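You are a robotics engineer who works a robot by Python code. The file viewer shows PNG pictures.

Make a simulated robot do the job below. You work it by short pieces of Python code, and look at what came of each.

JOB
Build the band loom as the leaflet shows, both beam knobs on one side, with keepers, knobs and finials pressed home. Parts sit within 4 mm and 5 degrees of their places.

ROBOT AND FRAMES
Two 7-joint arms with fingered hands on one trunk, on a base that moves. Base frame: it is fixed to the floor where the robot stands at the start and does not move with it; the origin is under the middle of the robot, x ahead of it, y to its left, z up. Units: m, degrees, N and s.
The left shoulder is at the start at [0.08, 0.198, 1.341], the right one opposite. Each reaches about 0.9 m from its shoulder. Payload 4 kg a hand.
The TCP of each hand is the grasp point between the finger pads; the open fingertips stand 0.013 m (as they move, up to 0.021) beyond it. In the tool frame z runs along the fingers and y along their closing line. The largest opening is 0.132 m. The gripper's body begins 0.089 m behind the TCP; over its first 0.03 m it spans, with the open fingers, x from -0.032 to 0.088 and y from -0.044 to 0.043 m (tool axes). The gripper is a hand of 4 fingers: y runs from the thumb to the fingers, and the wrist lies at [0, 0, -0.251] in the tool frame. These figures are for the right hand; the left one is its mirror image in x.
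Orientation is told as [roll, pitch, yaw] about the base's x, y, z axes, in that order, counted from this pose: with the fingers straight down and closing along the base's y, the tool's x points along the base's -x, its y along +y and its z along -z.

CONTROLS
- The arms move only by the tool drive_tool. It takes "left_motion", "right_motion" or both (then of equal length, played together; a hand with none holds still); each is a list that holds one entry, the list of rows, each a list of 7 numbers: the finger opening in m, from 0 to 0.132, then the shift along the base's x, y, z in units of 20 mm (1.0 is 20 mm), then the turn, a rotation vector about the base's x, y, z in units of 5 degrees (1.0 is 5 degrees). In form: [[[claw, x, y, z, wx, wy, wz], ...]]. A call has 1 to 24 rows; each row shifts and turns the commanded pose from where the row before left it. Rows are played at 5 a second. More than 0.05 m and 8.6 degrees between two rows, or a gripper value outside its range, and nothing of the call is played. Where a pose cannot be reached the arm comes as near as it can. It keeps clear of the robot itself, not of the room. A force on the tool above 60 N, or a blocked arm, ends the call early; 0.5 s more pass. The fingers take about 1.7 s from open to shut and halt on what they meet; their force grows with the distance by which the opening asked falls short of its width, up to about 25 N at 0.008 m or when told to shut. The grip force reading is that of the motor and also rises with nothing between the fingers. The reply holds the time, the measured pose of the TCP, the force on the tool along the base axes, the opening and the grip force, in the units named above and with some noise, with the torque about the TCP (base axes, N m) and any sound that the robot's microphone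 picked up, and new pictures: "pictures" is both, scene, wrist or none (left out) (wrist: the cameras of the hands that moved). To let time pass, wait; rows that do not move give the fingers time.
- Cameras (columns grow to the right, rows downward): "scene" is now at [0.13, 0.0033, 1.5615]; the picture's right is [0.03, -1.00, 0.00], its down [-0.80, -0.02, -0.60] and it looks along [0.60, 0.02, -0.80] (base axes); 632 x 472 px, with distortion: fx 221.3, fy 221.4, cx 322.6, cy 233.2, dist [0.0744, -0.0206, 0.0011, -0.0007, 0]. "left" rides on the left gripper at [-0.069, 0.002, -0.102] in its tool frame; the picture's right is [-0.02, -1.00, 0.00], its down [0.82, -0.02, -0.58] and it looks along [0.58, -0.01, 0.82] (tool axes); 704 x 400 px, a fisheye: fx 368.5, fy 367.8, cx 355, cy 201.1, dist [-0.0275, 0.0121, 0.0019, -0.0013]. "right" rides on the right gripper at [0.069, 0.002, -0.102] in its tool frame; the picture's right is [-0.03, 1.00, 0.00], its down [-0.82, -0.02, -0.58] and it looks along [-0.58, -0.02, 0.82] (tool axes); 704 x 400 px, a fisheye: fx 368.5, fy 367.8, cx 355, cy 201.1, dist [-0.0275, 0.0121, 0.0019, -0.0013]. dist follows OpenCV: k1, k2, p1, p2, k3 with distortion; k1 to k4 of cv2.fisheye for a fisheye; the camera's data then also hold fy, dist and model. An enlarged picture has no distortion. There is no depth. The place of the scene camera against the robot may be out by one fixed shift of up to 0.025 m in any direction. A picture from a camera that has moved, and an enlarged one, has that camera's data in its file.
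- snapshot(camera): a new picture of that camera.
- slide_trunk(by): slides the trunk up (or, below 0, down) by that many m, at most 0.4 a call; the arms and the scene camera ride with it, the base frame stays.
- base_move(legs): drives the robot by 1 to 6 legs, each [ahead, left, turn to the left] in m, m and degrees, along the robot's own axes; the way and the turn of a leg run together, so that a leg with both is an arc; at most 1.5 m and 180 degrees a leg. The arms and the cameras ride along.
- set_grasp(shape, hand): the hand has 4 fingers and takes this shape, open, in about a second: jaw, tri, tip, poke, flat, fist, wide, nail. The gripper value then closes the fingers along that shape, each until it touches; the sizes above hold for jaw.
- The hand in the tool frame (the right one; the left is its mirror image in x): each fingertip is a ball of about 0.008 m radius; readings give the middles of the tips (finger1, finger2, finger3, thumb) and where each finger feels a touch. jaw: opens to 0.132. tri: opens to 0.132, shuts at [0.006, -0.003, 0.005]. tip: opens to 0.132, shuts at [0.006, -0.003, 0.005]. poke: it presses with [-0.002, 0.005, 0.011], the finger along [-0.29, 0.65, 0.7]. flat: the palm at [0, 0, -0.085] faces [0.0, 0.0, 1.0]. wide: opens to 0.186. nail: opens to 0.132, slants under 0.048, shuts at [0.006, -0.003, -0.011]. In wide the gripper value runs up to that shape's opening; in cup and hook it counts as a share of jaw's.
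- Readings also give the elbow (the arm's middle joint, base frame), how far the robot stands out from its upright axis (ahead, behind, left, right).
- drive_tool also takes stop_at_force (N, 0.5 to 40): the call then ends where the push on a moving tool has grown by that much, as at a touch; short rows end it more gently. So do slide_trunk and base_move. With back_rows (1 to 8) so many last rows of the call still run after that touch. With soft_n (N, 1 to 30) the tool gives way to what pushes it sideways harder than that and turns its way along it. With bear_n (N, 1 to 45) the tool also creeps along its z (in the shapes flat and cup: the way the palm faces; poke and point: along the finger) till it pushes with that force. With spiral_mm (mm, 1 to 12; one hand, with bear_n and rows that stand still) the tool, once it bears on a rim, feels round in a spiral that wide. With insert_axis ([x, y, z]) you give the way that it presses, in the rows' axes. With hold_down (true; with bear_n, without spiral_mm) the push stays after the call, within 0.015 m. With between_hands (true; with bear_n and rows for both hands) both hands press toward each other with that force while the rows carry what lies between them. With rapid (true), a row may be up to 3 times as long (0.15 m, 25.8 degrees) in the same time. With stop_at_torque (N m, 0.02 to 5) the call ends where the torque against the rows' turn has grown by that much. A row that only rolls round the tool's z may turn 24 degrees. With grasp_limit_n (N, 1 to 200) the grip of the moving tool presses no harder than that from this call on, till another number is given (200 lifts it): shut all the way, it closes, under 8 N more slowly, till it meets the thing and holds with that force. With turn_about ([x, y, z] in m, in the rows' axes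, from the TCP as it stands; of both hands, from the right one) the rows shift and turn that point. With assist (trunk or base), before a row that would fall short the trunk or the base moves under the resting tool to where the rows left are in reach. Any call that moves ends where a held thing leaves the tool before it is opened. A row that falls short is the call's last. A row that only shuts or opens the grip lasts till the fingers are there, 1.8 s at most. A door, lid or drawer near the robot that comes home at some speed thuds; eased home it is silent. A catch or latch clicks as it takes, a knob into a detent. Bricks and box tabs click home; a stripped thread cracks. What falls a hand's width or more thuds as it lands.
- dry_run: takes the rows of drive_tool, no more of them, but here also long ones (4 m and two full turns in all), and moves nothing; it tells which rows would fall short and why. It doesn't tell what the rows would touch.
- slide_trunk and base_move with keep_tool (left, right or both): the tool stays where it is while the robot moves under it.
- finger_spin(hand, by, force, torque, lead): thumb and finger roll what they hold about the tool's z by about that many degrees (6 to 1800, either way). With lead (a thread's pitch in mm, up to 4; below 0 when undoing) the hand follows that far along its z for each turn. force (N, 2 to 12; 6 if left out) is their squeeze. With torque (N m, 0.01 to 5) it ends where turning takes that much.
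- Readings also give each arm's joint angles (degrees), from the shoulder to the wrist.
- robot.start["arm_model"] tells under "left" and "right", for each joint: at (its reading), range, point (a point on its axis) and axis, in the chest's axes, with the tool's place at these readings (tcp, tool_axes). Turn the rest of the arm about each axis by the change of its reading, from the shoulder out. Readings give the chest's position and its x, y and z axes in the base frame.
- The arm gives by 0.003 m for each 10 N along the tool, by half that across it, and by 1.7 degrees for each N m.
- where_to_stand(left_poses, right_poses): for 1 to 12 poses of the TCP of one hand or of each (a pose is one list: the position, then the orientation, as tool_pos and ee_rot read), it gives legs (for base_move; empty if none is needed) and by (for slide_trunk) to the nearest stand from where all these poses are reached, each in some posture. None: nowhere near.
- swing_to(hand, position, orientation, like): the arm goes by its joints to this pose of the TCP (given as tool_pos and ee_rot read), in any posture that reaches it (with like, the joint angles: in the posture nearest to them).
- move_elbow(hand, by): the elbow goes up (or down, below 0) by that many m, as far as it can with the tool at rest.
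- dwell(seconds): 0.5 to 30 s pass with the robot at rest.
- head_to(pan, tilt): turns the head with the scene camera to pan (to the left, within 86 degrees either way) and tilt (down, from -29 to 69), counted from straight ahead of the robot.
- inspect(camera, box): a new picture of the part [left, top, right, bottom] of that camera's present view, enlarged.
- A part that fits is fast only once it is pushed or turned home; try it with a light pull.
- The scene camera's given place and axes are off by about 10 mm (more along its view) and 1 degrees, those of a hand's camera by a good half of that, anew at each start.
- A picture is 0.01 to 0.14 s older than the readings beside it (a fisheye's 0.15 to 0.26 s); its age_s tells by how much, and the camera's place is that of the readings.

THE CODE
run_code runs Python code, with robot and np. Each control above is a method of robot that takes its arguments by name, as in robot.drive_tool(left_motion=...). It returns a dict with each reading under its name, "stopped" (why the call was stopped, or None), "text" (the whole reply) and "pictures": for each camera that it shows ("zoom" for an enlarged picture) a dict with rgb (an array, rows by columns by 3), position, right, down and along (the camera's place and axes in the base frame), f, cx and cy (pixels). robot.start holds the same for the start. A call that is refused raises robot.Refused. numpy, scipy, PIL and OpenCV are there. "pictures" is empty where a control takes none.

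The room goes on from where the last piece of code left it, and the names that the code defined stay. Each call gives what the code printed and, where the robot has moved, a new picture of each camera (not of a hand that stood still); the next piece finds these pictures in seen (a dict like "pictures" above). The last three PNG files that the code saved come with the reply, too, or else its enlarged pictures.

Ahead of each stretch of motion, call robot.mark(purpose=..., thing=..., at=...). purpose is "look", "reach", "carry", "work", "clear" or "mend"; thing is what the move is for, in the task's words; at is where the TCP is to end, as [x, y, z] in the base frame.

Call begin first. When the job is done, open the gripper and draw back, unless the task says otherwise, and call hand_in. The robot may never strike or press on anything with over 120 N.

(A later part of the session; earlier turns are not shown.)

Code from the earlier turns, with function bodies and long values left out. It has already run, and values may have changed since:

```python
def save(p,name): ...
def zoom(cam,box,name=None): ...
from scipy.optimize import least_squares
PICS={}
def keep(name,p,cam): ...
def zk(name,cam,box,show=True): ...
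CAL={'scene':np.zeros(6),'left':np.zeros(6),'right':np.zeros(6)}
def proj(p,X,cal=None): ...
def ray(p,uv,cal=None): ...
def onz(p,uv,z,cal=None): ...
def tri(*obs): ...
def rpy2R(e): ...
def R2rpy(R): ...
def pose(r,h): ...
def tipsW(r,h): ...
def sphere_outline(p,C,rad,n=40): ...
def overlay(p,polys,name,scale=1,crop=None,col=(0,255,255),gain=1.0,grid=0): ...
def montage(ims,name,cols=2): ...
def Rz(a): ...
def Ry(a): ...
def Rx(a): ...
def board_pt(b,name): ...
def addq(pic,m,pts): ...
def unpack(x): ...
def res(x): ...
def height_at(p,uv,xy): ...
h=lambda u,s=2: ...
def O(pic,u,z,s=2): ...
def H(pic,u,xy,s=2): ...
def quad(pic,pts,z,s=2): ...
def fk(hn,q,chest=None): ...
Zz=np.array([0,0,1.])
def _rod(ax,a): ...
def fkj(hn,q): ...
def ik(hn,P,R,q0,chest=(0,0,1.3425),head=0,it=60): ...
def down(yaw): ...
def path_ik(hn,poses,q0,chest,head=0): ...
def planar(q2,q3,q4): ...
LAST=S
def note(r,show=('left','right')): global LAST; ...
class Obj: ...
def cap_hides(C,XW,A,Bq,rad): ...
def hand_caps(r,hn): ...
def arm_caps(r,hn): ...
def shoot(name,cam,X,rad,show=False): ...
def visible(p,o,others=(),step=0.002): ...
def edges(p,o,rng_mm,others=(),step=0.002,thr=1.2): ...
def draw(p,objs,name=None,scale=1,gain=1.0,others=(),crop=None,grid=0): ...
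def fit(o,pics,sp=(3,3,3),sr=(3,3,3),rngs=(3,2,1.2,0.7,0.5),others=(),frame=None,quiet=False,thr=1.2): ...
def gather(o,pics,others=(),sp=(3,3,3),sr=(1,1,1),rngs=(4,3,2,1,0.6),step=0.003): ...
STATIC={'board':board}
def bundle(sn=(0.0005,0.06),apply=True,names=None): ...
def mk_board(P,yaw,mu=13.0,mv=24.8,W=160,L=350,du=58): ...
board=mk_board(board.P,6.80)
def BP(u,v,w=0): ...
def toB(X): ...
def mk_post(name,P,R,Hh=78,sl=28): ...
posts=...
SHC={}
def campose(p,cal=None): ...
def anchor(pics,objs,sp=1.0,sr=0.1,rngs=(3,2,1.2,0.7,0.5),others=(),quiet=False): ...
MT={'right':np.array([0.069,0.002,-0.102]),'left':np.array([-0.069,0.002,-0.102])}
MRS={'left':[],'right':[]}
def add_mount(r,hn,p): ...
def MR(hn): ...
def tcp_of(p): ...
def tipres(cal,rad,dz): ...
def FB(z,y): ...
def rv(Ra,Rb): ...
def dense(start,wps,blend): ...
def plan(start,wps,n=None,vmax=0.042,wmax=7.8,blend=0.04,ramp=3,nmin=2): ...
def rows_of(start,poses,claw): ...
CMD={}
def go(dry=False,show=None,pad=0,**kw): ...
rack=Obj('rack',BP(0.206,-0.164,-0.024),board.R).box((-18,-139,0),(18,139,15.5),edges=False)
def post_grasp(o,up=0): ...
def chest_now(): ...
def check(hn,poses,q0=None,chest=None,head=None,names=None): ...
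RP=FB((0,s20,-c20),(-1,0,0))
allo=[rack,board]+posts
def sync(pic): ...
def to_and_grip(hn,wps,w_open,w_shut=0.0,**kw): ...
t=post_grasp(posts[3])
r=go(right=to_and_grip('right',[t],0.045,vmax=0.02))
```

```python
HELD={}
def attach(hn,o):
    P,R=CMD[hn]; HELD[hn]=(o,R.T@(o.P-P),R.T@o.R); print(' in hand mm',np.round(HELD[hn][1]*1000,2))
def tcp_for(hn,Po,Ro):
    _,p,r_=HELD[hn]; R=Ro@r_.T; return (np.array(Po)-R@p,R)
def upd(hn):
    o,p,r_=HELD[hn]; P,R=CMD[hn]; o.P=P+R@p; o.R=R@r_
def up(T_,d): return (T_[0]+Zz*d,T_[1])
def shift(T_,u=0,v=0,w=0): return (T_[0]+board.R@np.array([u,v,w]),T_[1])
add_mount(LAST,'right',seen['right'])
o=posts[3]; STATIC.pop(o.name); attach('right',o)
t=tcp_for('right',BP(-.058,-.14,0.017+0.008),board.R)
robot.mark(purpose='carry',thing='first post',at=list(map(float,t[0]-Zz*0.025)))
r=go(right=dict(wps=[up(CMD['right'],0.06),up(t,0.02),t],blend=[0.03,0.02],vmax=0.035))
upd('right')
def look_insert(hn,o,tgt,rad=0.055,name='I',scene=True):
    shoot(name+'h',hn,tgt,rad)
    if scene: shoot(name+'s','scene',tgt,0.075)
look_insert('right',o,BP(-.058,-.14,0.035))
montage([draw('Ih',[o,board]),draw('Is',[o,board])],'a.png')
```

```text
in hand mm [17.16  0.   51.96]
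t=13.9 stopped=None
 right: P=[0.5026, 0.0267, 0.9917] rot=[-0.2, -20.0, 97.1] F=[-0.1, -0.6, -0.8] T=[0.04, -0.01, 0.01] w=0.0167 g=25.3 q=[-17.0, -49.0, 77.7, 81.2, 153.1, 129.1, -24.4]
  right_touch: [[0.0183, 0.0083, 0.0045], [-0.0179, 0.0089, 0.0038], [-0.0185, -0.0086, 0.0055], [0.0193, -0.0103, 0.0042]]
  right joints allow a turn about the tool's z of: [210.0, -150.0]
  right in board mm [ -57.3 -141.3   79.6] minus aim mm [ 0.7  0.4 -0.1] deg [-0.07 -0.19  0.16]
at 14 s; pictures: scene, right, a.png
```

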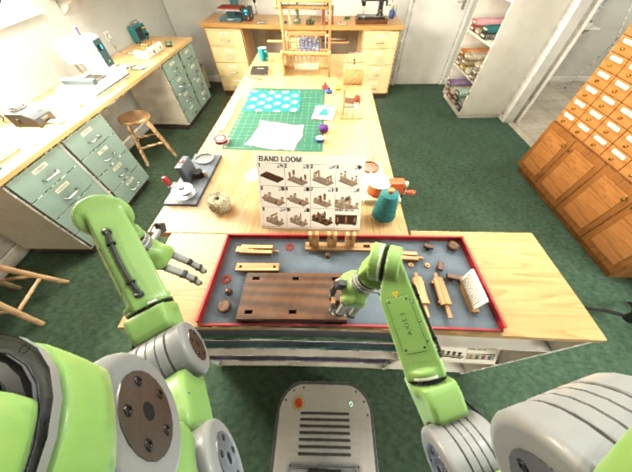

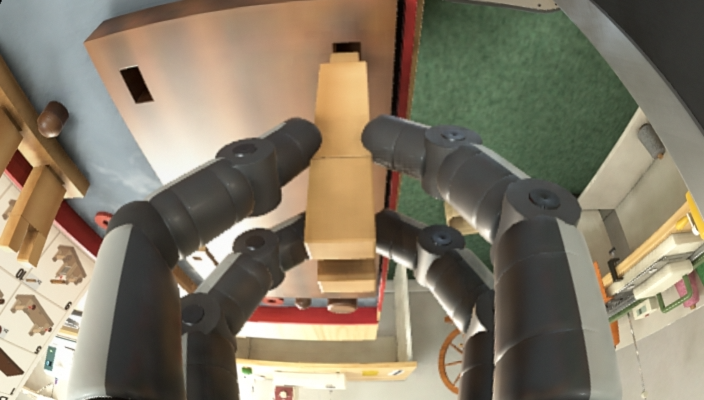

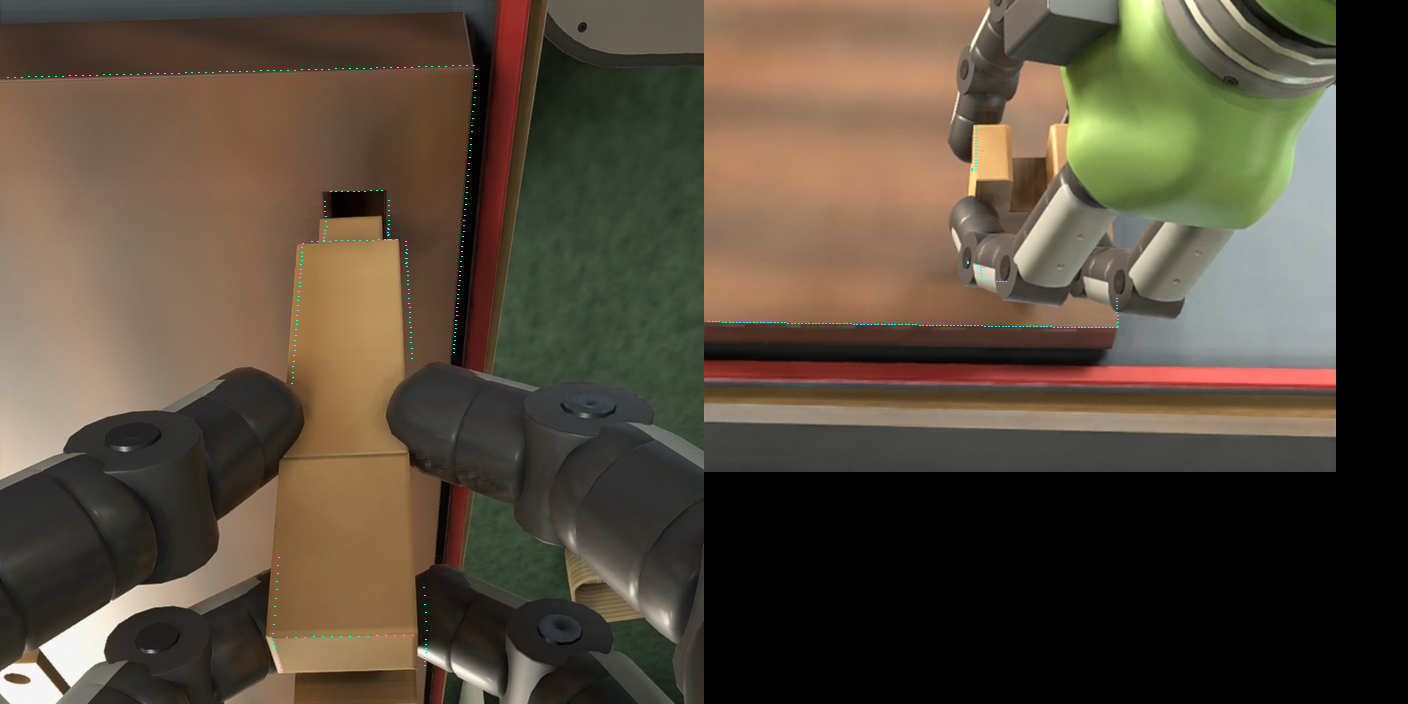

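```python
def tool_pt(hn,uv,xplane,p=None):
    p=dict(p or seen[hn]); p['cam']=hn; p.pop('shot',None); P,R=tcp_of(p); C,d=ray(p,uv); c=R.T@(C-P); d=R.T@d; return np.round(1000*(c+d*(xplane-c[0])/d[0]),1)
for w,a,b in((17,(453,135),(543,197)),(46,(505,139),(585,208)),(132,(590,146),(620,218))): print(w,tool_pt('right',a,0.0285),tool_pt('right',b,0.030))
print('thumb',tool_pt('right',(243,149),0.0285),tool_pt('right',(133,215),0.018))
def mk_post(name,P,R,Hh=78,sl=28):
    o=Obj(name,P,R); o.box((-9,-18,0),(9,18,Hh-sl),edges=False); o.box((-9,-18,Hh-sl),(9,-6.5,Hh),edges=False); o.box((-9,6.5,Hh-sl),(9,18,Hh),edges=False); o.box((-6,-12,-17),(6,12,0),edges=False)
    o.loop([(-9,-18,0),(9,-18,0),(9,18,0),(-9,18,0)])
    for a in(-1,1):
        for b in(-1,1): o.seg((9*a,18*b,0),(9*a,18*b,Hh)); o.seg((9*a,6.5*b,Hh-sl+2),(9*a,6.5*b,Hh-3)); o.seg((9*a,9*b,Hh),(9*a,18*b,Hh)); o.seg((6*a,12*b,0),(6*a,12*b,-14))
        o.seg((-9,18*a,Hh),(9,18*a,Hh)); o.seg((-9,18*a,Hh-sl),(9,18*a,Hh-sl))
    return o
for q in posts: n_=mk_post(q.name,q.P,q.R); q.segs=n_.segs
```

```text
17 [ 28.5  28.3 -12. ] [ 30.   39.9 -42.8]
46 [ 28.5  42.4 -13.9] [ 30.   48.1 -46.8]
132 [ 28.5  69.3 -16.2] [ 30.   55.3 -50.5]
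thumb [ 28.5 -24.8 -17. ] [ 18.  -55.7 -29.8]
at 14 s; pictures: none, as the robot has not moved
```

```python
def finger_pts(t,thumb=False):
    sg=np.sign(t[1]) if abs(t[1])>1e-3 else 1; y=abs(t[1])*1000; x=t[0]; xb=0.018*(np.sign(x) if abs(x)>0.002 else 1)
    dip=np.array([x*0.8+xb*0.2,sg*np.interp(y,[5,13,30,74],[21,28,42,69])/1000,np.interp(y,[5,13,30,74],[-11,-12,-14,-16])/1000+(t[2]-0.005)*0.3])
    pip=np.array([x*0.5+xb*0.5,sg*np.interp(y,[5,13,30,74],[37,40,48,55])/1000,np.interp(y,[5,13,30,74],[-41,-43,-47,-50])/1000])
    if thumb: pip=pip+[0,sg*0.008,0.004]
    return [np.array([xb,sg*0.024,-0.095]),pip,dip,np.array(t)]
def hand_caps(r,hn):
    P,R=pose(r,hn); caps=[]
    for i,t in enumerate(np.array(r[hn+'_fingertips'])):
        f=[P+R@a for a in finger_pts(t,i==3)]; caps+=[(f[0],f[1],0.015),(f[1],f[2],0.0135),(f[2],f[3],0.0095)]
    caps.append((P+R@[0,0,-0.13],P+R@[0,0,-0.26],0.05))
    return caps
def rel(o,pics,target,tR=None,objs=None,sp=(1.5,1.5,0.7),sr=(1.5,1.5,1.5),extra=(),others=(),rngs=(3,2,1.2,0.7,0.5)):
    """anchor the hand camera on the static objects, fit the held one, re-attach"""
    hn=PICS[pics[0]]['cam']; anchor(pics,objs or [board],others=[o]+list(others)); sync(pics[0]); upd(hn)
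    fit(o,list(pics)+list(extra),sp,sr,rngs=rngs,others=list(objs or [board])+list(others)); attach(hn,o)
    print(' offset from place mm',np.round((o.P-target)@board.R*1000,2),'deg',np.round(np.degrees(rv(board.R if tR is None else tR,o.R))@board.R,2))
shoot('Ih2','right',BP(0.03,-.14,0),0.06)
for k in('Ih','Ih2'): PICS[k]['r']={a:b for a,b in LAST.items() if a not in('pictures','text')}
rel(o,['Ih','Ih2'],BP(-.058,-.14,0))
montage([draw('Ih',[o,board]),draw('Ih2',[o,board])],'a.png')
```

```text
anchor ('right', 13.9) board axes mm [-0.21 -1.39  2.54] deg [-0.   -0.05 -0.03] n 266 med 0.03
 sync right true-cmd mm [-0.44 -0.72  1.38] deg [-0.13 -0.19  0.14]
post4: P=[0.5022 0.0273 0.9389] moved mm [0.58 0.12 0.44] deg [-0.24  0.07  2.23] sd [0.09 0.24 0.36] [0.3  0.09 0.28] n=150 med=0.06
 in hand mm [16.9  -0.58 51.59]
 offset from place mm [ 0.33 -0.72 26.82] deg [-0.36 -0.12  2.37]
at 14 s; pictures: a.png
```

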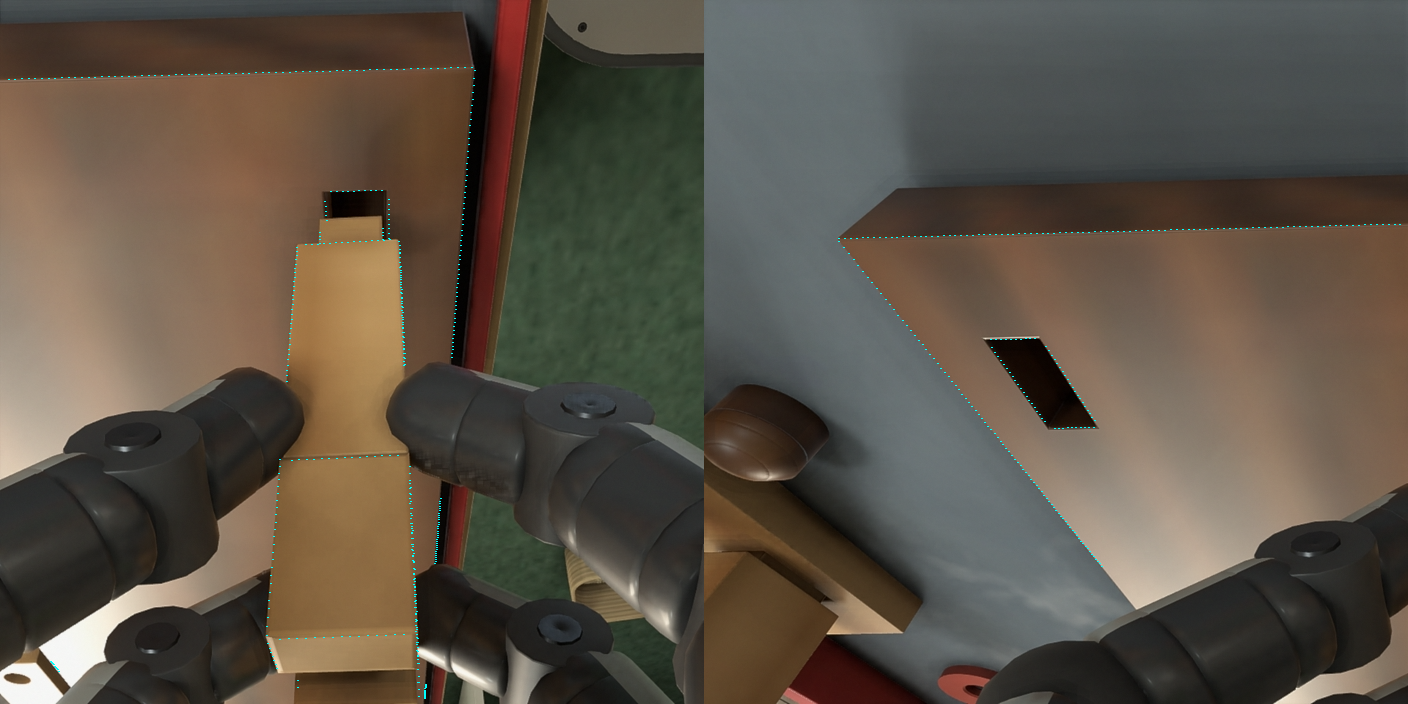

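```python
groups=(['R1a','R1b'],['L1a','L1b'],['L0a','L0c'],['R0a'],['L2a'],['Ih','Ih2'],['S2a','S2b'],['S1a'])
for g in groups: anchor(g,[board],others=[o] if g[0]=='Ih' else [],quiet=True)
data=[]
for gi,g in enumerate(groups):
    for k in g:
        X,uv,n,ppm=edges(PICS[k],board,0.8,[o] if k.startswith('Ih') else [],0.002); data.append((gi,PICS[k],X,uv,n,ppm))
def warp(X,d):
    X=X.copy(); au,av=abs(X[:,0]),abs(X[:,1]); outer=(au>0.0799)|(av>0.1749); su,sv=np.sign(X[:,0]),np.sign(X[:,1])
    X[outer,0]*=1+d[0]/0.08; X[outer,1]*=1+d[1]/0.175; m=~outer; cv=np.round(X[:,1]/0.14)
    X[m,0]=(su*(0.058+d[2])+(X[:,0]-su*0.058)*(1+d[4]/0.013))[m]; X[m,1]=(cv*(0.14+d[3])+(X[:,1]-cv*0.14)*(1+d[5]/0.0248))[m]; return X
def f(x):
    out=[]
    for gi,p,X,uv,n,ppm in data:
        rr=((proj(p,board.W(warp(X,x[:6])),{p['cam']:CAL[p['cam']]+x[6+6*gi:12+6*gi]})-uv)*n).sum(1)/ppm; out.append(np.sign(rr)*np.sqrt(np.log1p((rr/0.2)**2)))
    return np.concatenate(out+[x[6:]/0.0015])
s=least_squares(f,np.r_[np.zeros(6),np.concatenate([SHC[PICS[g[0]]['shot']] for g in groups])],x_scale=0.001); print(np.round(s.x[:6]*1000+[80,175,58,140,13,24.8],2))
d=s.x[:6]*1000
```

```text
[ 79.86 174.95  57.98 140.02  12.56  24.33]
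at 14 s; pictures: none, as the robot has not moved
```

```python
nb=mk_board(board.P,0,12.6,24.4,159.8,350,58); board.segs=nb.segs; board.boxes=nb.boxes
rel(o,['Ih','Ih2'],BP(-.058,-.14,0),sp=(1,1,.4),rngs=(1.2,.7,.5))
tg=BP(-.058,-.14,0)
a=tcp_for('right',tg+Zz*0.020,board.R); b=tcp_for('right',tg-Zz*0.002,board.R)
r=go(right=dict(wps=[a,b],blend=0.002,vmax=0.005,wmax=1.5,ramp=1),stop_at_force=5)
upd('right'); print('post shoulder at',toB(o.P)*1000)
```

```text
anchor ('right', 13.9) board axes mm [-0.05 -1.32  2.45] deg [-0.01 -0.02 -0.03] n 266 med 0.03
 sync right true-cmd mm [ 0.13  0.07 -0.09] deg [-0.    0.03 -0.  ]
post4: P=[0.5022 0.0273 0.9389] moved mm [-0.03 -0.02  0.07] deg [ 0.05 -0.01  0.13] sd [0.08 0.22 0.29] [0.26 0.09 0.27] n=151 med=0.05
 in hand mm [16.9  -0.56 51.52]
 offset from place mm [ 0.4  -0.67 26.8 ] deg [-0.31 -0.11  2.5 ]
t=16.1 stopped=stopped in row 8 (right hand): the force on the tool changed by as much as was asked; the commanded pose now lies on the row's line, as far along as the tool got
 right: P=[0.501, 0.0261, 0.9668] rot=[0.1, -20.2, 94.5] F=[1.3, -0.8, 0.1] T=[-0.08, -0.06, 0.01] w=0.0168 g=24.7 q=[-17.2, -48.1, 72.6, 82.6, 156.4, 123.4, -19.1]
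  right_touch: [[0.0176, 0.0082, 0.0033], [-0.0181, 0.0088, 0.0034], [-0.0186, -0.0099, 0.0052], [0.0188, -0.0104, 0.0044]]
  right joints allow a turn about the tool's z of: [200.0, -150.0]
  stopped in row 8 (right hand): the force on the tool changed by as much as was asked; the commanded pose now lies on the row's line, as far along as the tool got
  right in board mm [ -59.  -141.7   54.7] minus aim mm [-0.3  0.2  2.5] deg [-0.05  0.15  0.02]
post shoulder at [ -58.4098 -139.8294    0.4898]
at 16 s; pictures: scene, right
```

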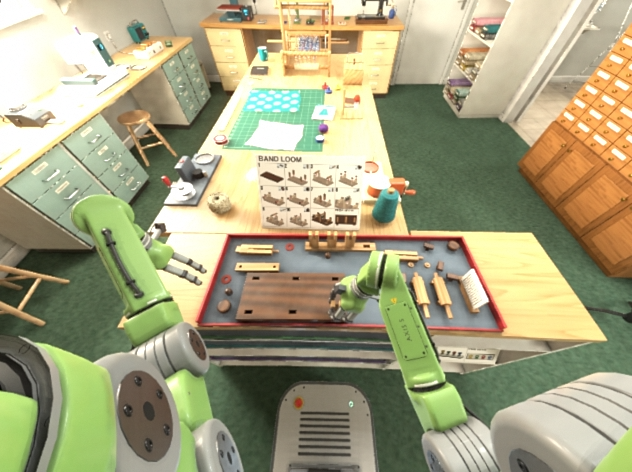

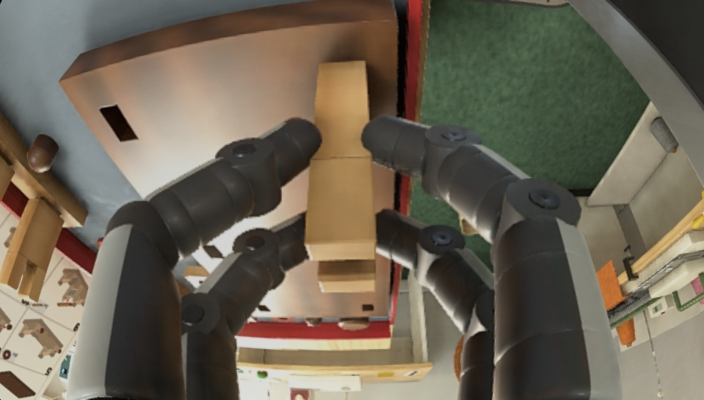

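```python
shoot('Ih','right',BP(-.058,-.14,0.035),0.055); shoot('Ih2','right',BP(0.03,-.14,0),0.06)
rel(o,['Ih','Ih2'],tg,sp=(1,1,.4),rngs=(2,1.2,.7,.5))
def release(hn,w,wps,thing,**kw):
    ps=plan(CMD[hn],wps,**kw); robot.mark(purpose='clear',thing=thing,at=list(map(float,ps[-1][0]))); HELD.pop(hn,None)
    return go(**{hn:dict(poses=[CMD[hn]]+ps,claw=w)})
def reach(hn,wps,thing,purpose='reach',**kw):
    robot.mark(purpose=purpose,thing=thing,at=list(map(float,wps[-1][0]))); return go(**{hn:dict(wps=wps,**kw)})
if abs(toB(o.P)[2])<0.002:
    o.P=tg.copy(); o.R=board.R.copy()
    release('right',0.045,[shift(CMD['right'],w=0.06,u=0.003)],'first post',vmax=0.03,ramp=2)
    o=posts[2]; reach('right',[post_grasp(o,0.055)],'second post')
    shoot('Ph','right',o.W([0,0,0.045]),0.05); shoot('Ps','scene',BP(0,-0.1,0.02),0.11)
    anchor(['Ph'],[o],others=allo); sync('Ph'); anchor(['Ps'],[board],others=allo)
    montage([draw('Ph',posts,others=allo),draw('Ps',[board]+posts,others=allo)],'a.png')
```

```text
anchor ('right', 16.1) board axes mm [ 2.09 -0.51  0.07] deg [0.   0.   0.08] n 408 med 0.06
 sync right true-cmd mm [-0.32  0.55 -0.06] deg [ 0.04 -0.1   0.01]
post4: P=[0.5012 0.0281 0.9125] moved mm [ 0.14 -0.51 -0.06] deg [-0.54 -0.31  0.48] sd [0.1  0.22 0.18] [0.21 0.1  0.34] n=146 med=0.06
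 in hand mm [17.39 -0.72 51.41]
 offset from place mm [-0.5   0.25  0.37] deg [-0.56 -0.26  0.51]
t=18.6 stopped=None
 right: P=[0.5025, 0.0271, 1.0269] rot=[0.0, -20.4, 94.4] F=[-0.1, 0.4, 0.3] T=[-0.01, -0.01, 0.0] w=0.0453 g=0.1 q=[-17.0, -50.6, 82.2, 83.1, 149.2, 135.8, -24.6]
  right joints allow a turn about the tool's z of: [210.0, -150.0]
  right in board mm [ -57.3 -140.9  114.8] minus aim mm [-1.1  0.3  0.2] deg [ 0.16 -0.   -0.14]
t=20.9 stopped=None
 right: P=[0.7721, -0.0006, 1.0149] rot=[0.3, -20.2, 96.4] F=[0.8, 0.5, 0.3] T=[0.02, 0.0, 0.02] w=0.0453 g=0.1 q=[-2.5, 20.9, 51.0, 30.1, 156.7, 125.2, -37.2]
  right joints allow a turn about the tool's z of: [210.0, -140.0]
  right in board mm [ 207.1 -200.4  102.8] minus aim mm [-0.5  0.2 -0.5] deg [ 0.2   0.28 -0.28]
anchor ('right', 20.9) board axes mm [1.6 0.8 1.1] deg [ 0.03 -0.03 -0.02] n 73 med 0.14
 sync right true-cmd mm [-0.74  1.69 -0.29] deg [ 0.28  0.31 -0.36]
anchor ('scene', 20.9) board axes mm [-0.61  0.13  0.07] deg [ 0.01 -0.06 -0.01] n 416 med 0.09
at 21 s; pictures: scene, right, a.png
```

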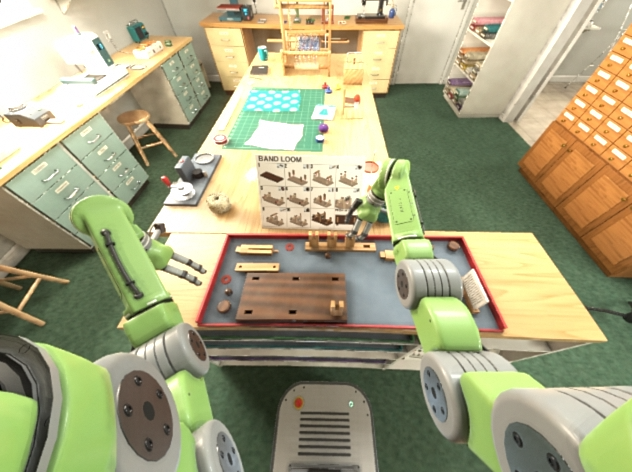

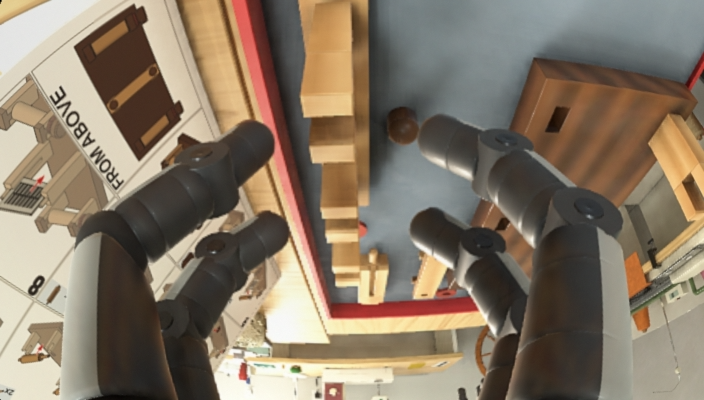

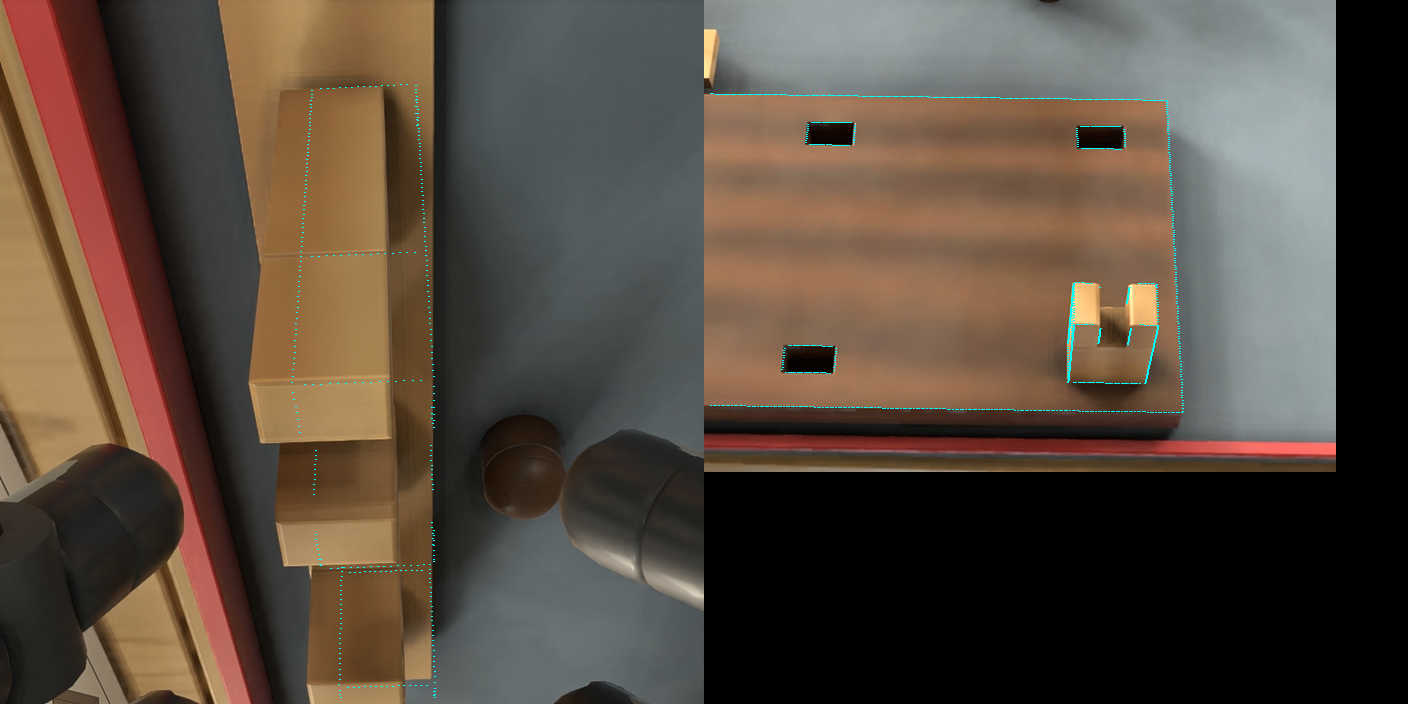

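```python
print(PICS['Ph']['age_s'],seen['right']['age_s'])
sn=robot.snapshot(camera='right')['pictures']['right']; print(sn['age_s'],sn['position'],seen['right']['position'],np.abs(sn['rgb'].astype(int)-seen['right']['rgb']).mean())
CMD['right']=post_grasp(o,0.055)
r=note(robot.dwell(seconds=0.5),('right',))
shoot('Ph','right',o.W([0,0,0.045]),0.05); anchor(['Ph'],[o],others=allo); sync('Ph'); draw('Ph',posts,'a.png',others=allo)
```

```text
0.224 0.224
0.224 [ 0.7798 -0.0998  1.0858] [ 0.7798 -0.0998  1.0858] 2.816607481060606
t=21.4 stopped=None
 right: P=[0.7718, -0.0004, 1.0151] rot=[0.0, -20.3, 96.3] F=[0.1, -0.8, 0.8] T=[0.0, -0.01, -0.02] w=0.0453 g=0.0 q=[-2.6, 20.5, 51.2, 30.5, 156.8, 125.0, -37.0]
  left_mean force: [-0.37, -0.14, 0.44]
  right_mean force: [-0.13, -0.5, -0.32]
anchor ('right', 21.4) board axes mm [-0.01 -0.68  0.64] deg [-0.07 -0.04  0.03] n 173 med 0.07
 sync right true-cmd mm [-1.54  0.1  -0.28] deg [ 0.14 -0.07 -0.37]
at 21 s; pictures: scene, a.png
```

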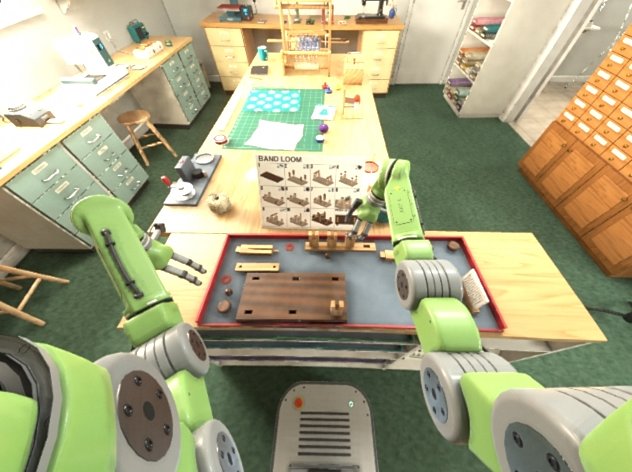

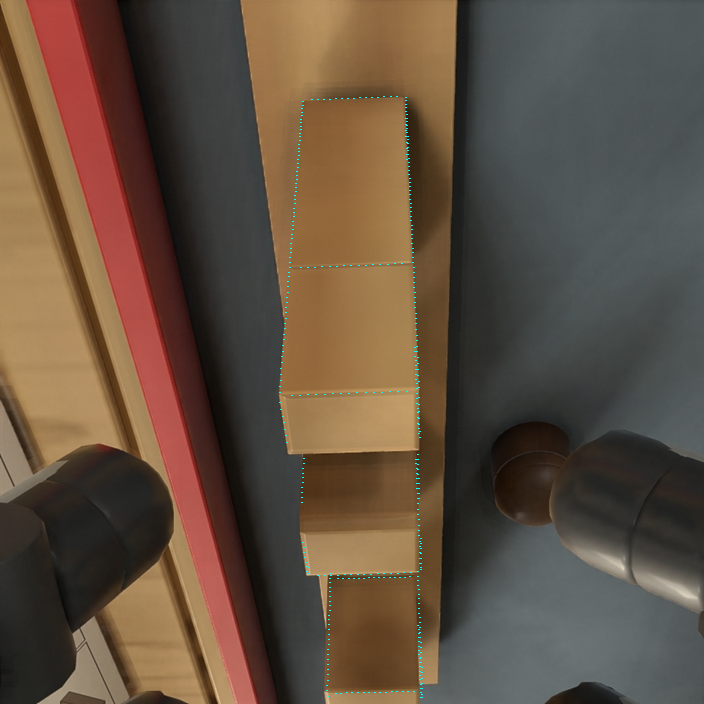

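```python
def post_pick_carry(o,u,v,nm,via=()):
    t=post_grasp(o); robot.mark(purpose='reach',thing=nm,at=list(map(float,t[0])))
    r=go(right=to_and_grip('right',[t],0.045,vmax=0.022,ramp=2))
    assert len(r.get('right_touch',[]))>=4 and 0.014<r['right_gripper_width']<0.02
    STATIC.pop(o.name,None); attach('right',o); tg=BP(u,v,0); t=tcp_for('right',tg+Zz*0.025,board.R)
    robot.mark(purpose='carry',thing=nm,at=list(map(float,t[0]-Zz*0.025)))
    a=up(CMD['right'],0.06); r=go(right=dict(wps=[a]+[shift(a,*s) for s in via]+[up(t,0.025),t],blend=[0.03]+[0.05]*len(via)+[0.025],vmax=0.038),pad=2); upd('right')
    post_look(o,u,v); return tg
def post_look(o,u,v):
    shoot('Ih','right',BP(u,v,0.035),0.055); shoot('Ih2','right',BP(-np.sign(u)*0.03,v,0),0.06)
    rel(o,['Ih','Ih2'],BP(u,v,0),others=posts,sr=(1.5,1.5,2.5)); montage([draw('Ih',[o,board],others=posts),draw('Ih2',[o,board],others=posts)],'a.png')
tg=post_pick_carry(o,.058,-.14,'second post')
```

```text
t=24.8 stopped=None
 right: P=[0.7745, 0.0006, 0.9614] rot=[0.0, -20.2, 96.9] F=[-1.2, 0.2, 0.5] T=[0.0, 0.01, -0.01] w=0.0155 g=24.8 q=[-2.6, 22.6, 42.5, 30.3, 161.9, 115.6, -34.5]
  left_mean force: [0.18, 0.03, -0.05]
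  right_mean force: [-0.26, -0.02, 0.13]
  right_touch: [[0.0179, 0.009, 0.0042], [-0.0184, 0.0104, 0.0038], [-0.0174, -0.0081, 0.0055], [0.0192, -0.0093, 0.0033]]
  right joints allow a turn about the tool's z of: [210.0, -140.0]
  right in board mm [ 209.6 -199.5   49.3] minus aim mm [2.  1.1 1. ] deg [0.2  0.   0.11]
 in hand mm [17.21 -0.07 51.94]
t=27.2 stopped=None
 right: P=[0.6173, 0.0398, 0.9931] rot=[0.0, -20.1, 96.7] F=[0.0, -1.2, 0.2] T=[0.0, -0.01, -0.04] w=0.0154 g=24.4 q=[-12.0, -19.6, 70.1, 58.2, 153.2, 130.1, -29.5]
  left_mean force: [-0.12, -0.11, 0.21]
  right_mean force: [0.11, 0.28, -0.3]
  right_touch: [[0.0186, 0.009, 0.0037], [-0.0178, 0.0101, 0.0037], [-0.0188, -0.0081, 0.0051], [0.0194, -0.0086, 0.0039]]
  right joints allow a turn about the tool's z of: [210.0, -140.0]
  right in board mm [  58.1 -141.9   81. ] minus aim mm [ 0.2 -0.2  1.3] deg [-0.04 -0.08  0.18]
anchor ('right', 27.2) board axes mm [ 0.78  0.48 -0.73] deg [ 0.03 -0.04  0.01] n 178 med 0.02
 sync right true-cmd mm [ 0.92 -0.48  0.32] deg [-0.06 -0.04  0.19]
post3: P=[0.6171 0.0406 0.9378] moved mm [-0.87 -0.55  0.39] deg [-0.54  0.01  1.93] sd [0.14 0.24 0.36] [0.3  0.1  0.41] n=120 med=0.05
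 in hand mm [17.59  0.8  51.39]
 offset from place mm [ 0.09 -1.08 25.71] deg [-0.6  -0.04  2.12]
at 27 s; pictures: scene, right, a.png
```

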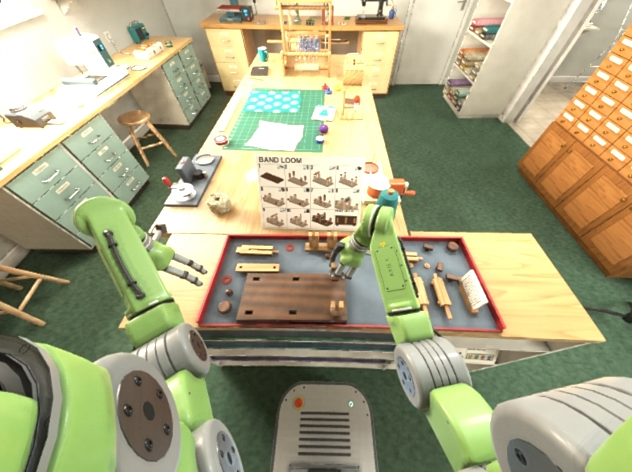

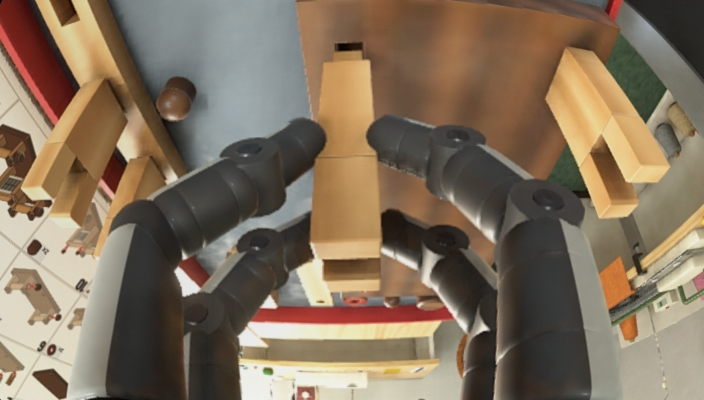

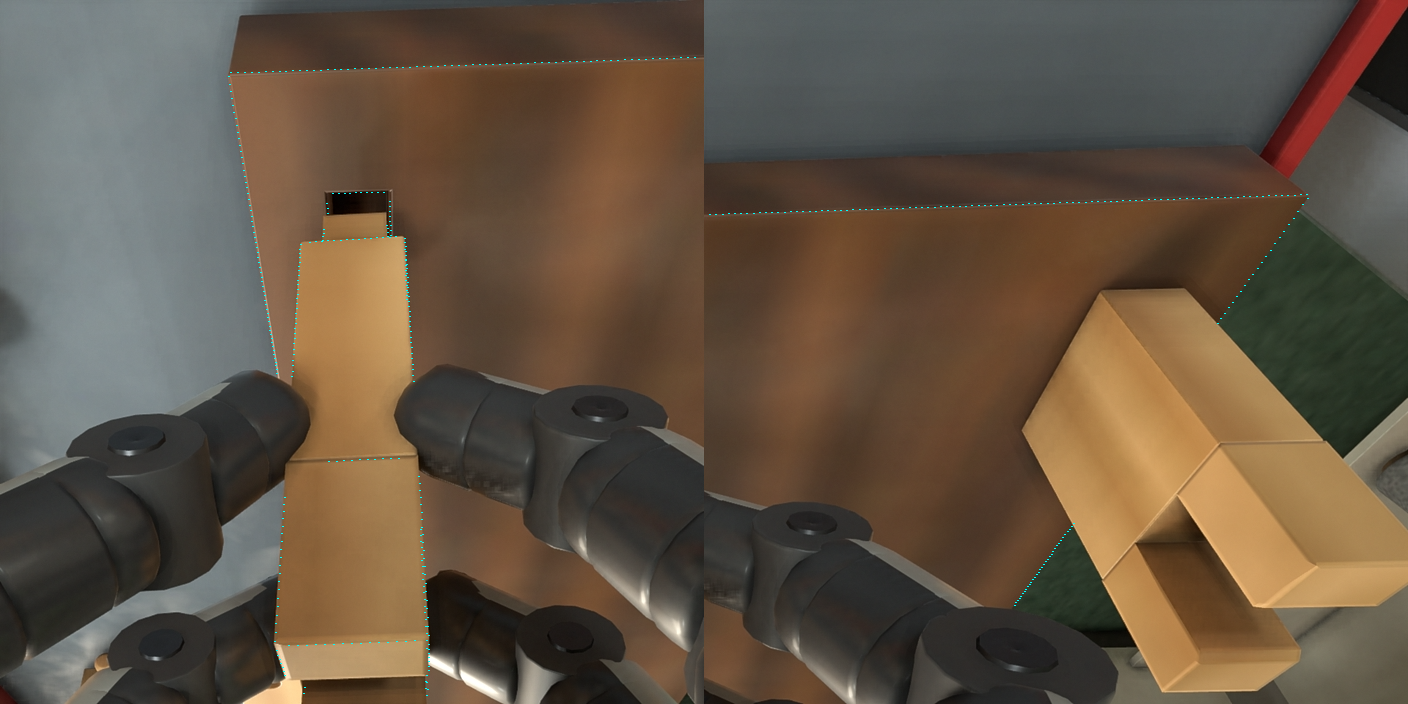

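```python
def insert(hn,tg,Ro,h0,depth=0.002,f=5,v=0.005,pad=0):
    a=tcp_for(hn,tg+Zz*h0,Ro); b=tcp_for(hn,tg-Zz*depth,Ro)
    r=go(**{hn:dict(wps=[a,b],blend=0.002,vmax=v,wmax=1.5,ramp=1)},stop_at_force=f,pad=pad); upd(hn); print(' left to go mm',np.round((HELD[hn][0].P-tg)@board.R*1000,1)); return r
def post_finish(o,tg,nm):
    insert('right',tg,board.R,0.020)
    if abs(toB(o.P)[2])>0.003: print('NOT SEATED'); return False
    o.P=tg.copy(); o.R=board.R.copy(); release('right',0.045,[shift(CMD['right'],w=0.06)],nm,vmax=0.03,ramp=2); return True
def reach(hn,wps,thing,purpose='reach',pad=2,**kw):
    robot.mark(purpose=purpose,thing=thing,at=list(map(float,wps[-1][0]))); return go(pad=pad,**{hn:dict(wps=wps,**kw)})
def post_reach(o,nm):
    reach('right',[post_grasp(o,0.055)],nm); shoot('Ph','right',o.W([0,0,0.045]),0.05); anchor(['Ph'],[o],others=allo); sync('Ph'); draw('Ph',posts,'b.png',others=allo)
RP=Rz(-2.1)@RP
if post_finish(o,tg,'second post'):
    o=posts[1]; post_reach(o,'third post')
```

```text
t=28.8 stopped=None
 right: P=[0.617, 0.0401, 0.9672] rot=[0.2, -20.7, 94.7] F=[1.1, -0.5, 3.6] T=[-0.01, 0.0, 0.02] w=0.0155 g=24.6 q=[-11.9, -19.5, 65.6, 59.6, 156.8, 124.4, -25.2]
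  right_touch: [[0.0179, 0.0095, 0.0038], [-0.0173, 0.0103, 0.0041], [-0.0174, -0.0077, 0.0037], [0.0194, -0.0093, 0.0038]]
  right joints allow a turn about the tool's z of: [200.0, -150.0]
  right in board mm [  57.9 -141.6   55.1] minus aim mm [-0.9  0.1  2.8] deg [0.03 0.1  0.18]
 left to go mm [ 0.  0. -2.]
t=31.9 stopped=None
 right: P=[0.6183, 0.0401, 1.0246] rot=[0.2, -20.4, 94.6] F=[0.3, -0.4, -0.4] T=[0.01, -0.03, -0.02] w=0.0449 g=0.0 q=[-11.9, -20.2, 73.9, 59.1, 149.9, 135.8, -30.0]
  right joints allow a turn about the tool's z of: [220.0, -140.0]
  right in board mm [  59.2 -141.7  112.5] minus aim mm [ 0.4 -0.   0.2] deg [-0.27  0.11  0.08]
t=33.8 stopped=None
 right: P=[0.7651, 0.0711, 1.0162] rot=[-0.1, -19.9, 94.5] F=[0.3, 0.8, 0.1] T=[0.02, 0.02, -0.03] w=0.0449 g=0.1 q=[-10.2, 23.4, 45.7, 33.4, 158.5, 120.4, -25.4]
  left_mean force: [0.12, 0.07, -0.05]
  right_mean force: [0.22, -0.09, -0.46]
  right joints allow a turn about the tool's z of: [200.0, -150.0]
  right in board mm [ 208.6 -128.4  104.1] minus aim mm [1.3 2.2 0.6] deg [-0.1  -0.09 -0.22]
anchor ('right', 33.8) board axes mm [ 0.13 -1.48  0.59] deg [-0.05  0.05 -0.06] n 155 med 0.07
 sync right true-cmd mm [0.86 0.95 0.11] deg [-0.23 -0.04 -0.27]
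at 34 s; pictures: scene, right, b.png
```

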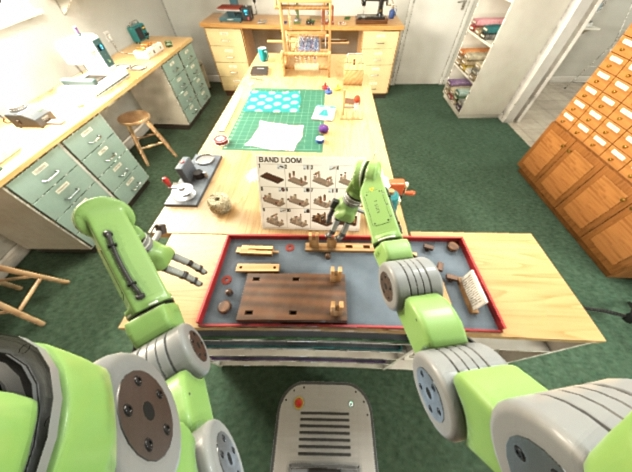

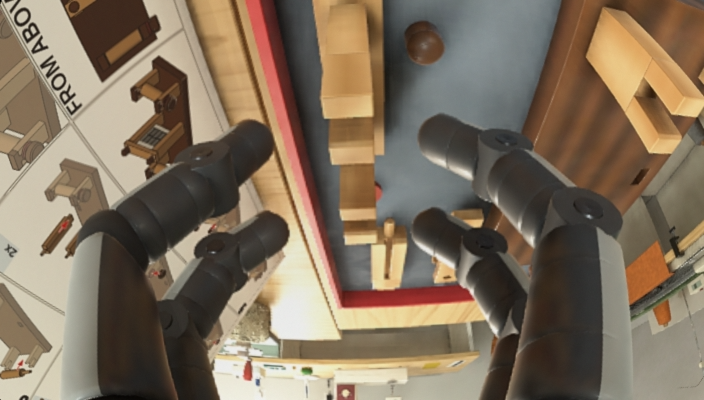

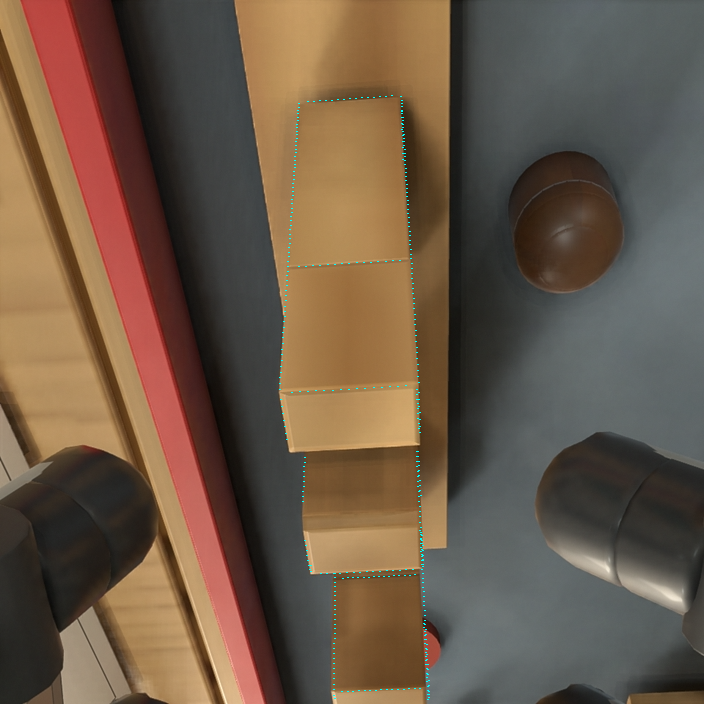

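```python
def insert(hn,tg,Ro,h0,depth=0.002,f=5,v=0.005,pad=0):
    a=tcp_for(hn,tg+Zz*h0,Ro); b=tcp_for(hn,tg-Zz*depth,Ro)
    r=go(**{hn:dict(wps=[a,b],blend=0.002,vmax=v,wmax=1.5,ramp=1)},stop_at_force=f,pad=pad)
    o,p,r_=HELD[hn]; P,R=pose(r,hn); o.P=P+R@p; o.R=R@r_; print(' left to go mm',np.round((o.P-tg)@board.R*1000,1)); return r
tg=post_pick_carry(o,-.058,.14,'third post',via=[(-0.07,0.02,0.005)])
```

```text
t=37.1 stopped=None
 right: P=[0.7624, 0.0688, 0.9607] rot=[0.1, -20.4, 95.0] F=[0.8, -0.5, -0.6] T=[0.03, -0.04, 0.0] w=0.0136 g=25.0 q=[-9.9, 23.8, 38.5, 33.5, 163.7, 111.4, -23.5]
  left_mean force: [0.01, 0.24, 0.22]
  right_mean force: [0.19, 0.1, 0.47]
  right_touch: [[0.0179, 0.01, 0.0048], [-0.0187, 0.0115, 0.0035], [-0.0188, -0.0075, 0.0037], [0.0187, -0.0082, 0.0049]]
  right joints allow a turn about the tool's z of: [190.0, -150.0]
  right in board mm [ 205.7 -130.3   48.6] minus aim mm [-1.6  0.3  0.1] deg [0.4  0.08 0.35]
Traceback (most recent call last):
  File "code36", line 6, in <module>
    tg=post_pick_carry(o,-.058,.14,'third post',via=[(-0.07,0.02,0.005)])
  File "code34", line 5, in post_pick_carry
    assert len(r.get('right_touch',[]))>=4 and 0.014<r['right_gripper_width']<0.02
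           ^^^^^^^^^^^^^^^^^^^^^^^^^^^^^^^^^^^^^^^^^^^^^^^^^^^^^^^^^^^^^^^^^^^^^^^
AssertionError
at 37 s; pictures: scene, right
```

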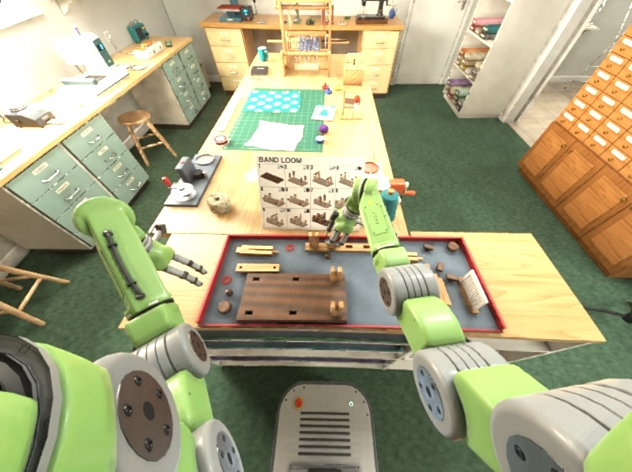

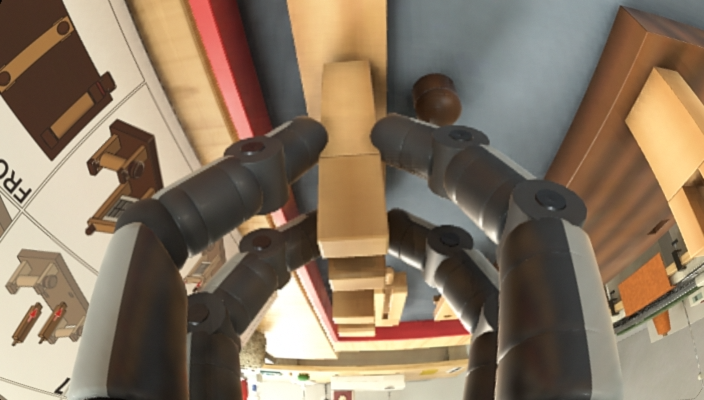

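```python
def post_carry(o,u,v,nm,via=()):
    STATIC.pop(o.name,None); shoot('Ih','right',o.W([0,0,0.04]),0.055); fit(o,['Ih'],(2,1,.5),(.5,2.5,2.5),others=allo); attach('right',o)
    tg=BP(u,v,0); t=tcp_for('right',tg+Zz*0.025,board.R)
    robot.mark(purpose='carry',thing=nm,at=list(map(float,t[0]-Zz*0.025)))
    a=up(CMD['right'],0.06); r=go(right=dict(wps=[a]+[shift(a,*s) for s in via]+[up(t,0.025),t],blend=[0.03]+[0.05]*len(via)+[0.025],vmax=0.038),pad=2); upd('right')
    post_look(o,u,v); return tg
tg=post_carry(o,-.058,.14,'third post',via=[(-0.07,0.02,0.005)])
```

```text
post2: P=[0.7605 0.0718 0.9064] moved mm [-3.34  1.93  0.5 ] deg [-0.02  3.08 -0.55] sd [0.24 0.32 0.29] [0.28 0.24 0.57] n=74 med=0.23
 in hand mm [15.4   3.32 52.07]
t=40.9 stopped=None
 right: P=[0.4681, 0.3024, 0.9902] rot=[-3.1, -20.3, 96.9] F=[0.3, 0.3, -0.1] T=[-0.03, -0.02, -0.01] w=0.0133 g=25.1 q=[-54.2, -2.9, 51.9, 61.1, 153.0, 111.5, 20.0]
  left_mean force: [0.36, 0.53, 0.18]
  right_mean force: [-0.09, 0.14, 0.14]
  right_touch: [[0.0183, 0.0098, 0.0051], [-0.0182, 0.0104, 0.0047], [-0.0178, -0.0073, 0.0035], [0.0191, -0.0085, 0.0053]]
  right joints allow a turn about the tool's z of: [150.0, -190.0]
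  right in board mm [-58.9 136.5  78.1] minus aim mm [-1.3  0.2 -1.2] deg [0.   0.07 0.22]
anchor ('right', 40.9) board axes mm [ 0.63 -1.12  0.07] deg [-0.01 -0.02  0.02] n 208 med 0.02
 sync right true-cmd mm [-0.52  0.05 -1.05] deg [0.11 0.14 0.18]
post2: P=[0.4695 0.3047 0.9362] moved mm [ 1.46 -1.48  0.13] deg [ 0.74 -4.4   4.48] sd [0.08 0.31 0.38] [0.35 0.09 0.22] n=145 med=0.05
 in hand mm [16.74  1.83 51.51]
 offset from place mm [ 0.8  -1.33 24.09] deg [ 0.84 -4.26  4.66]
at 41 s; pictures: scene, right, a.png
```

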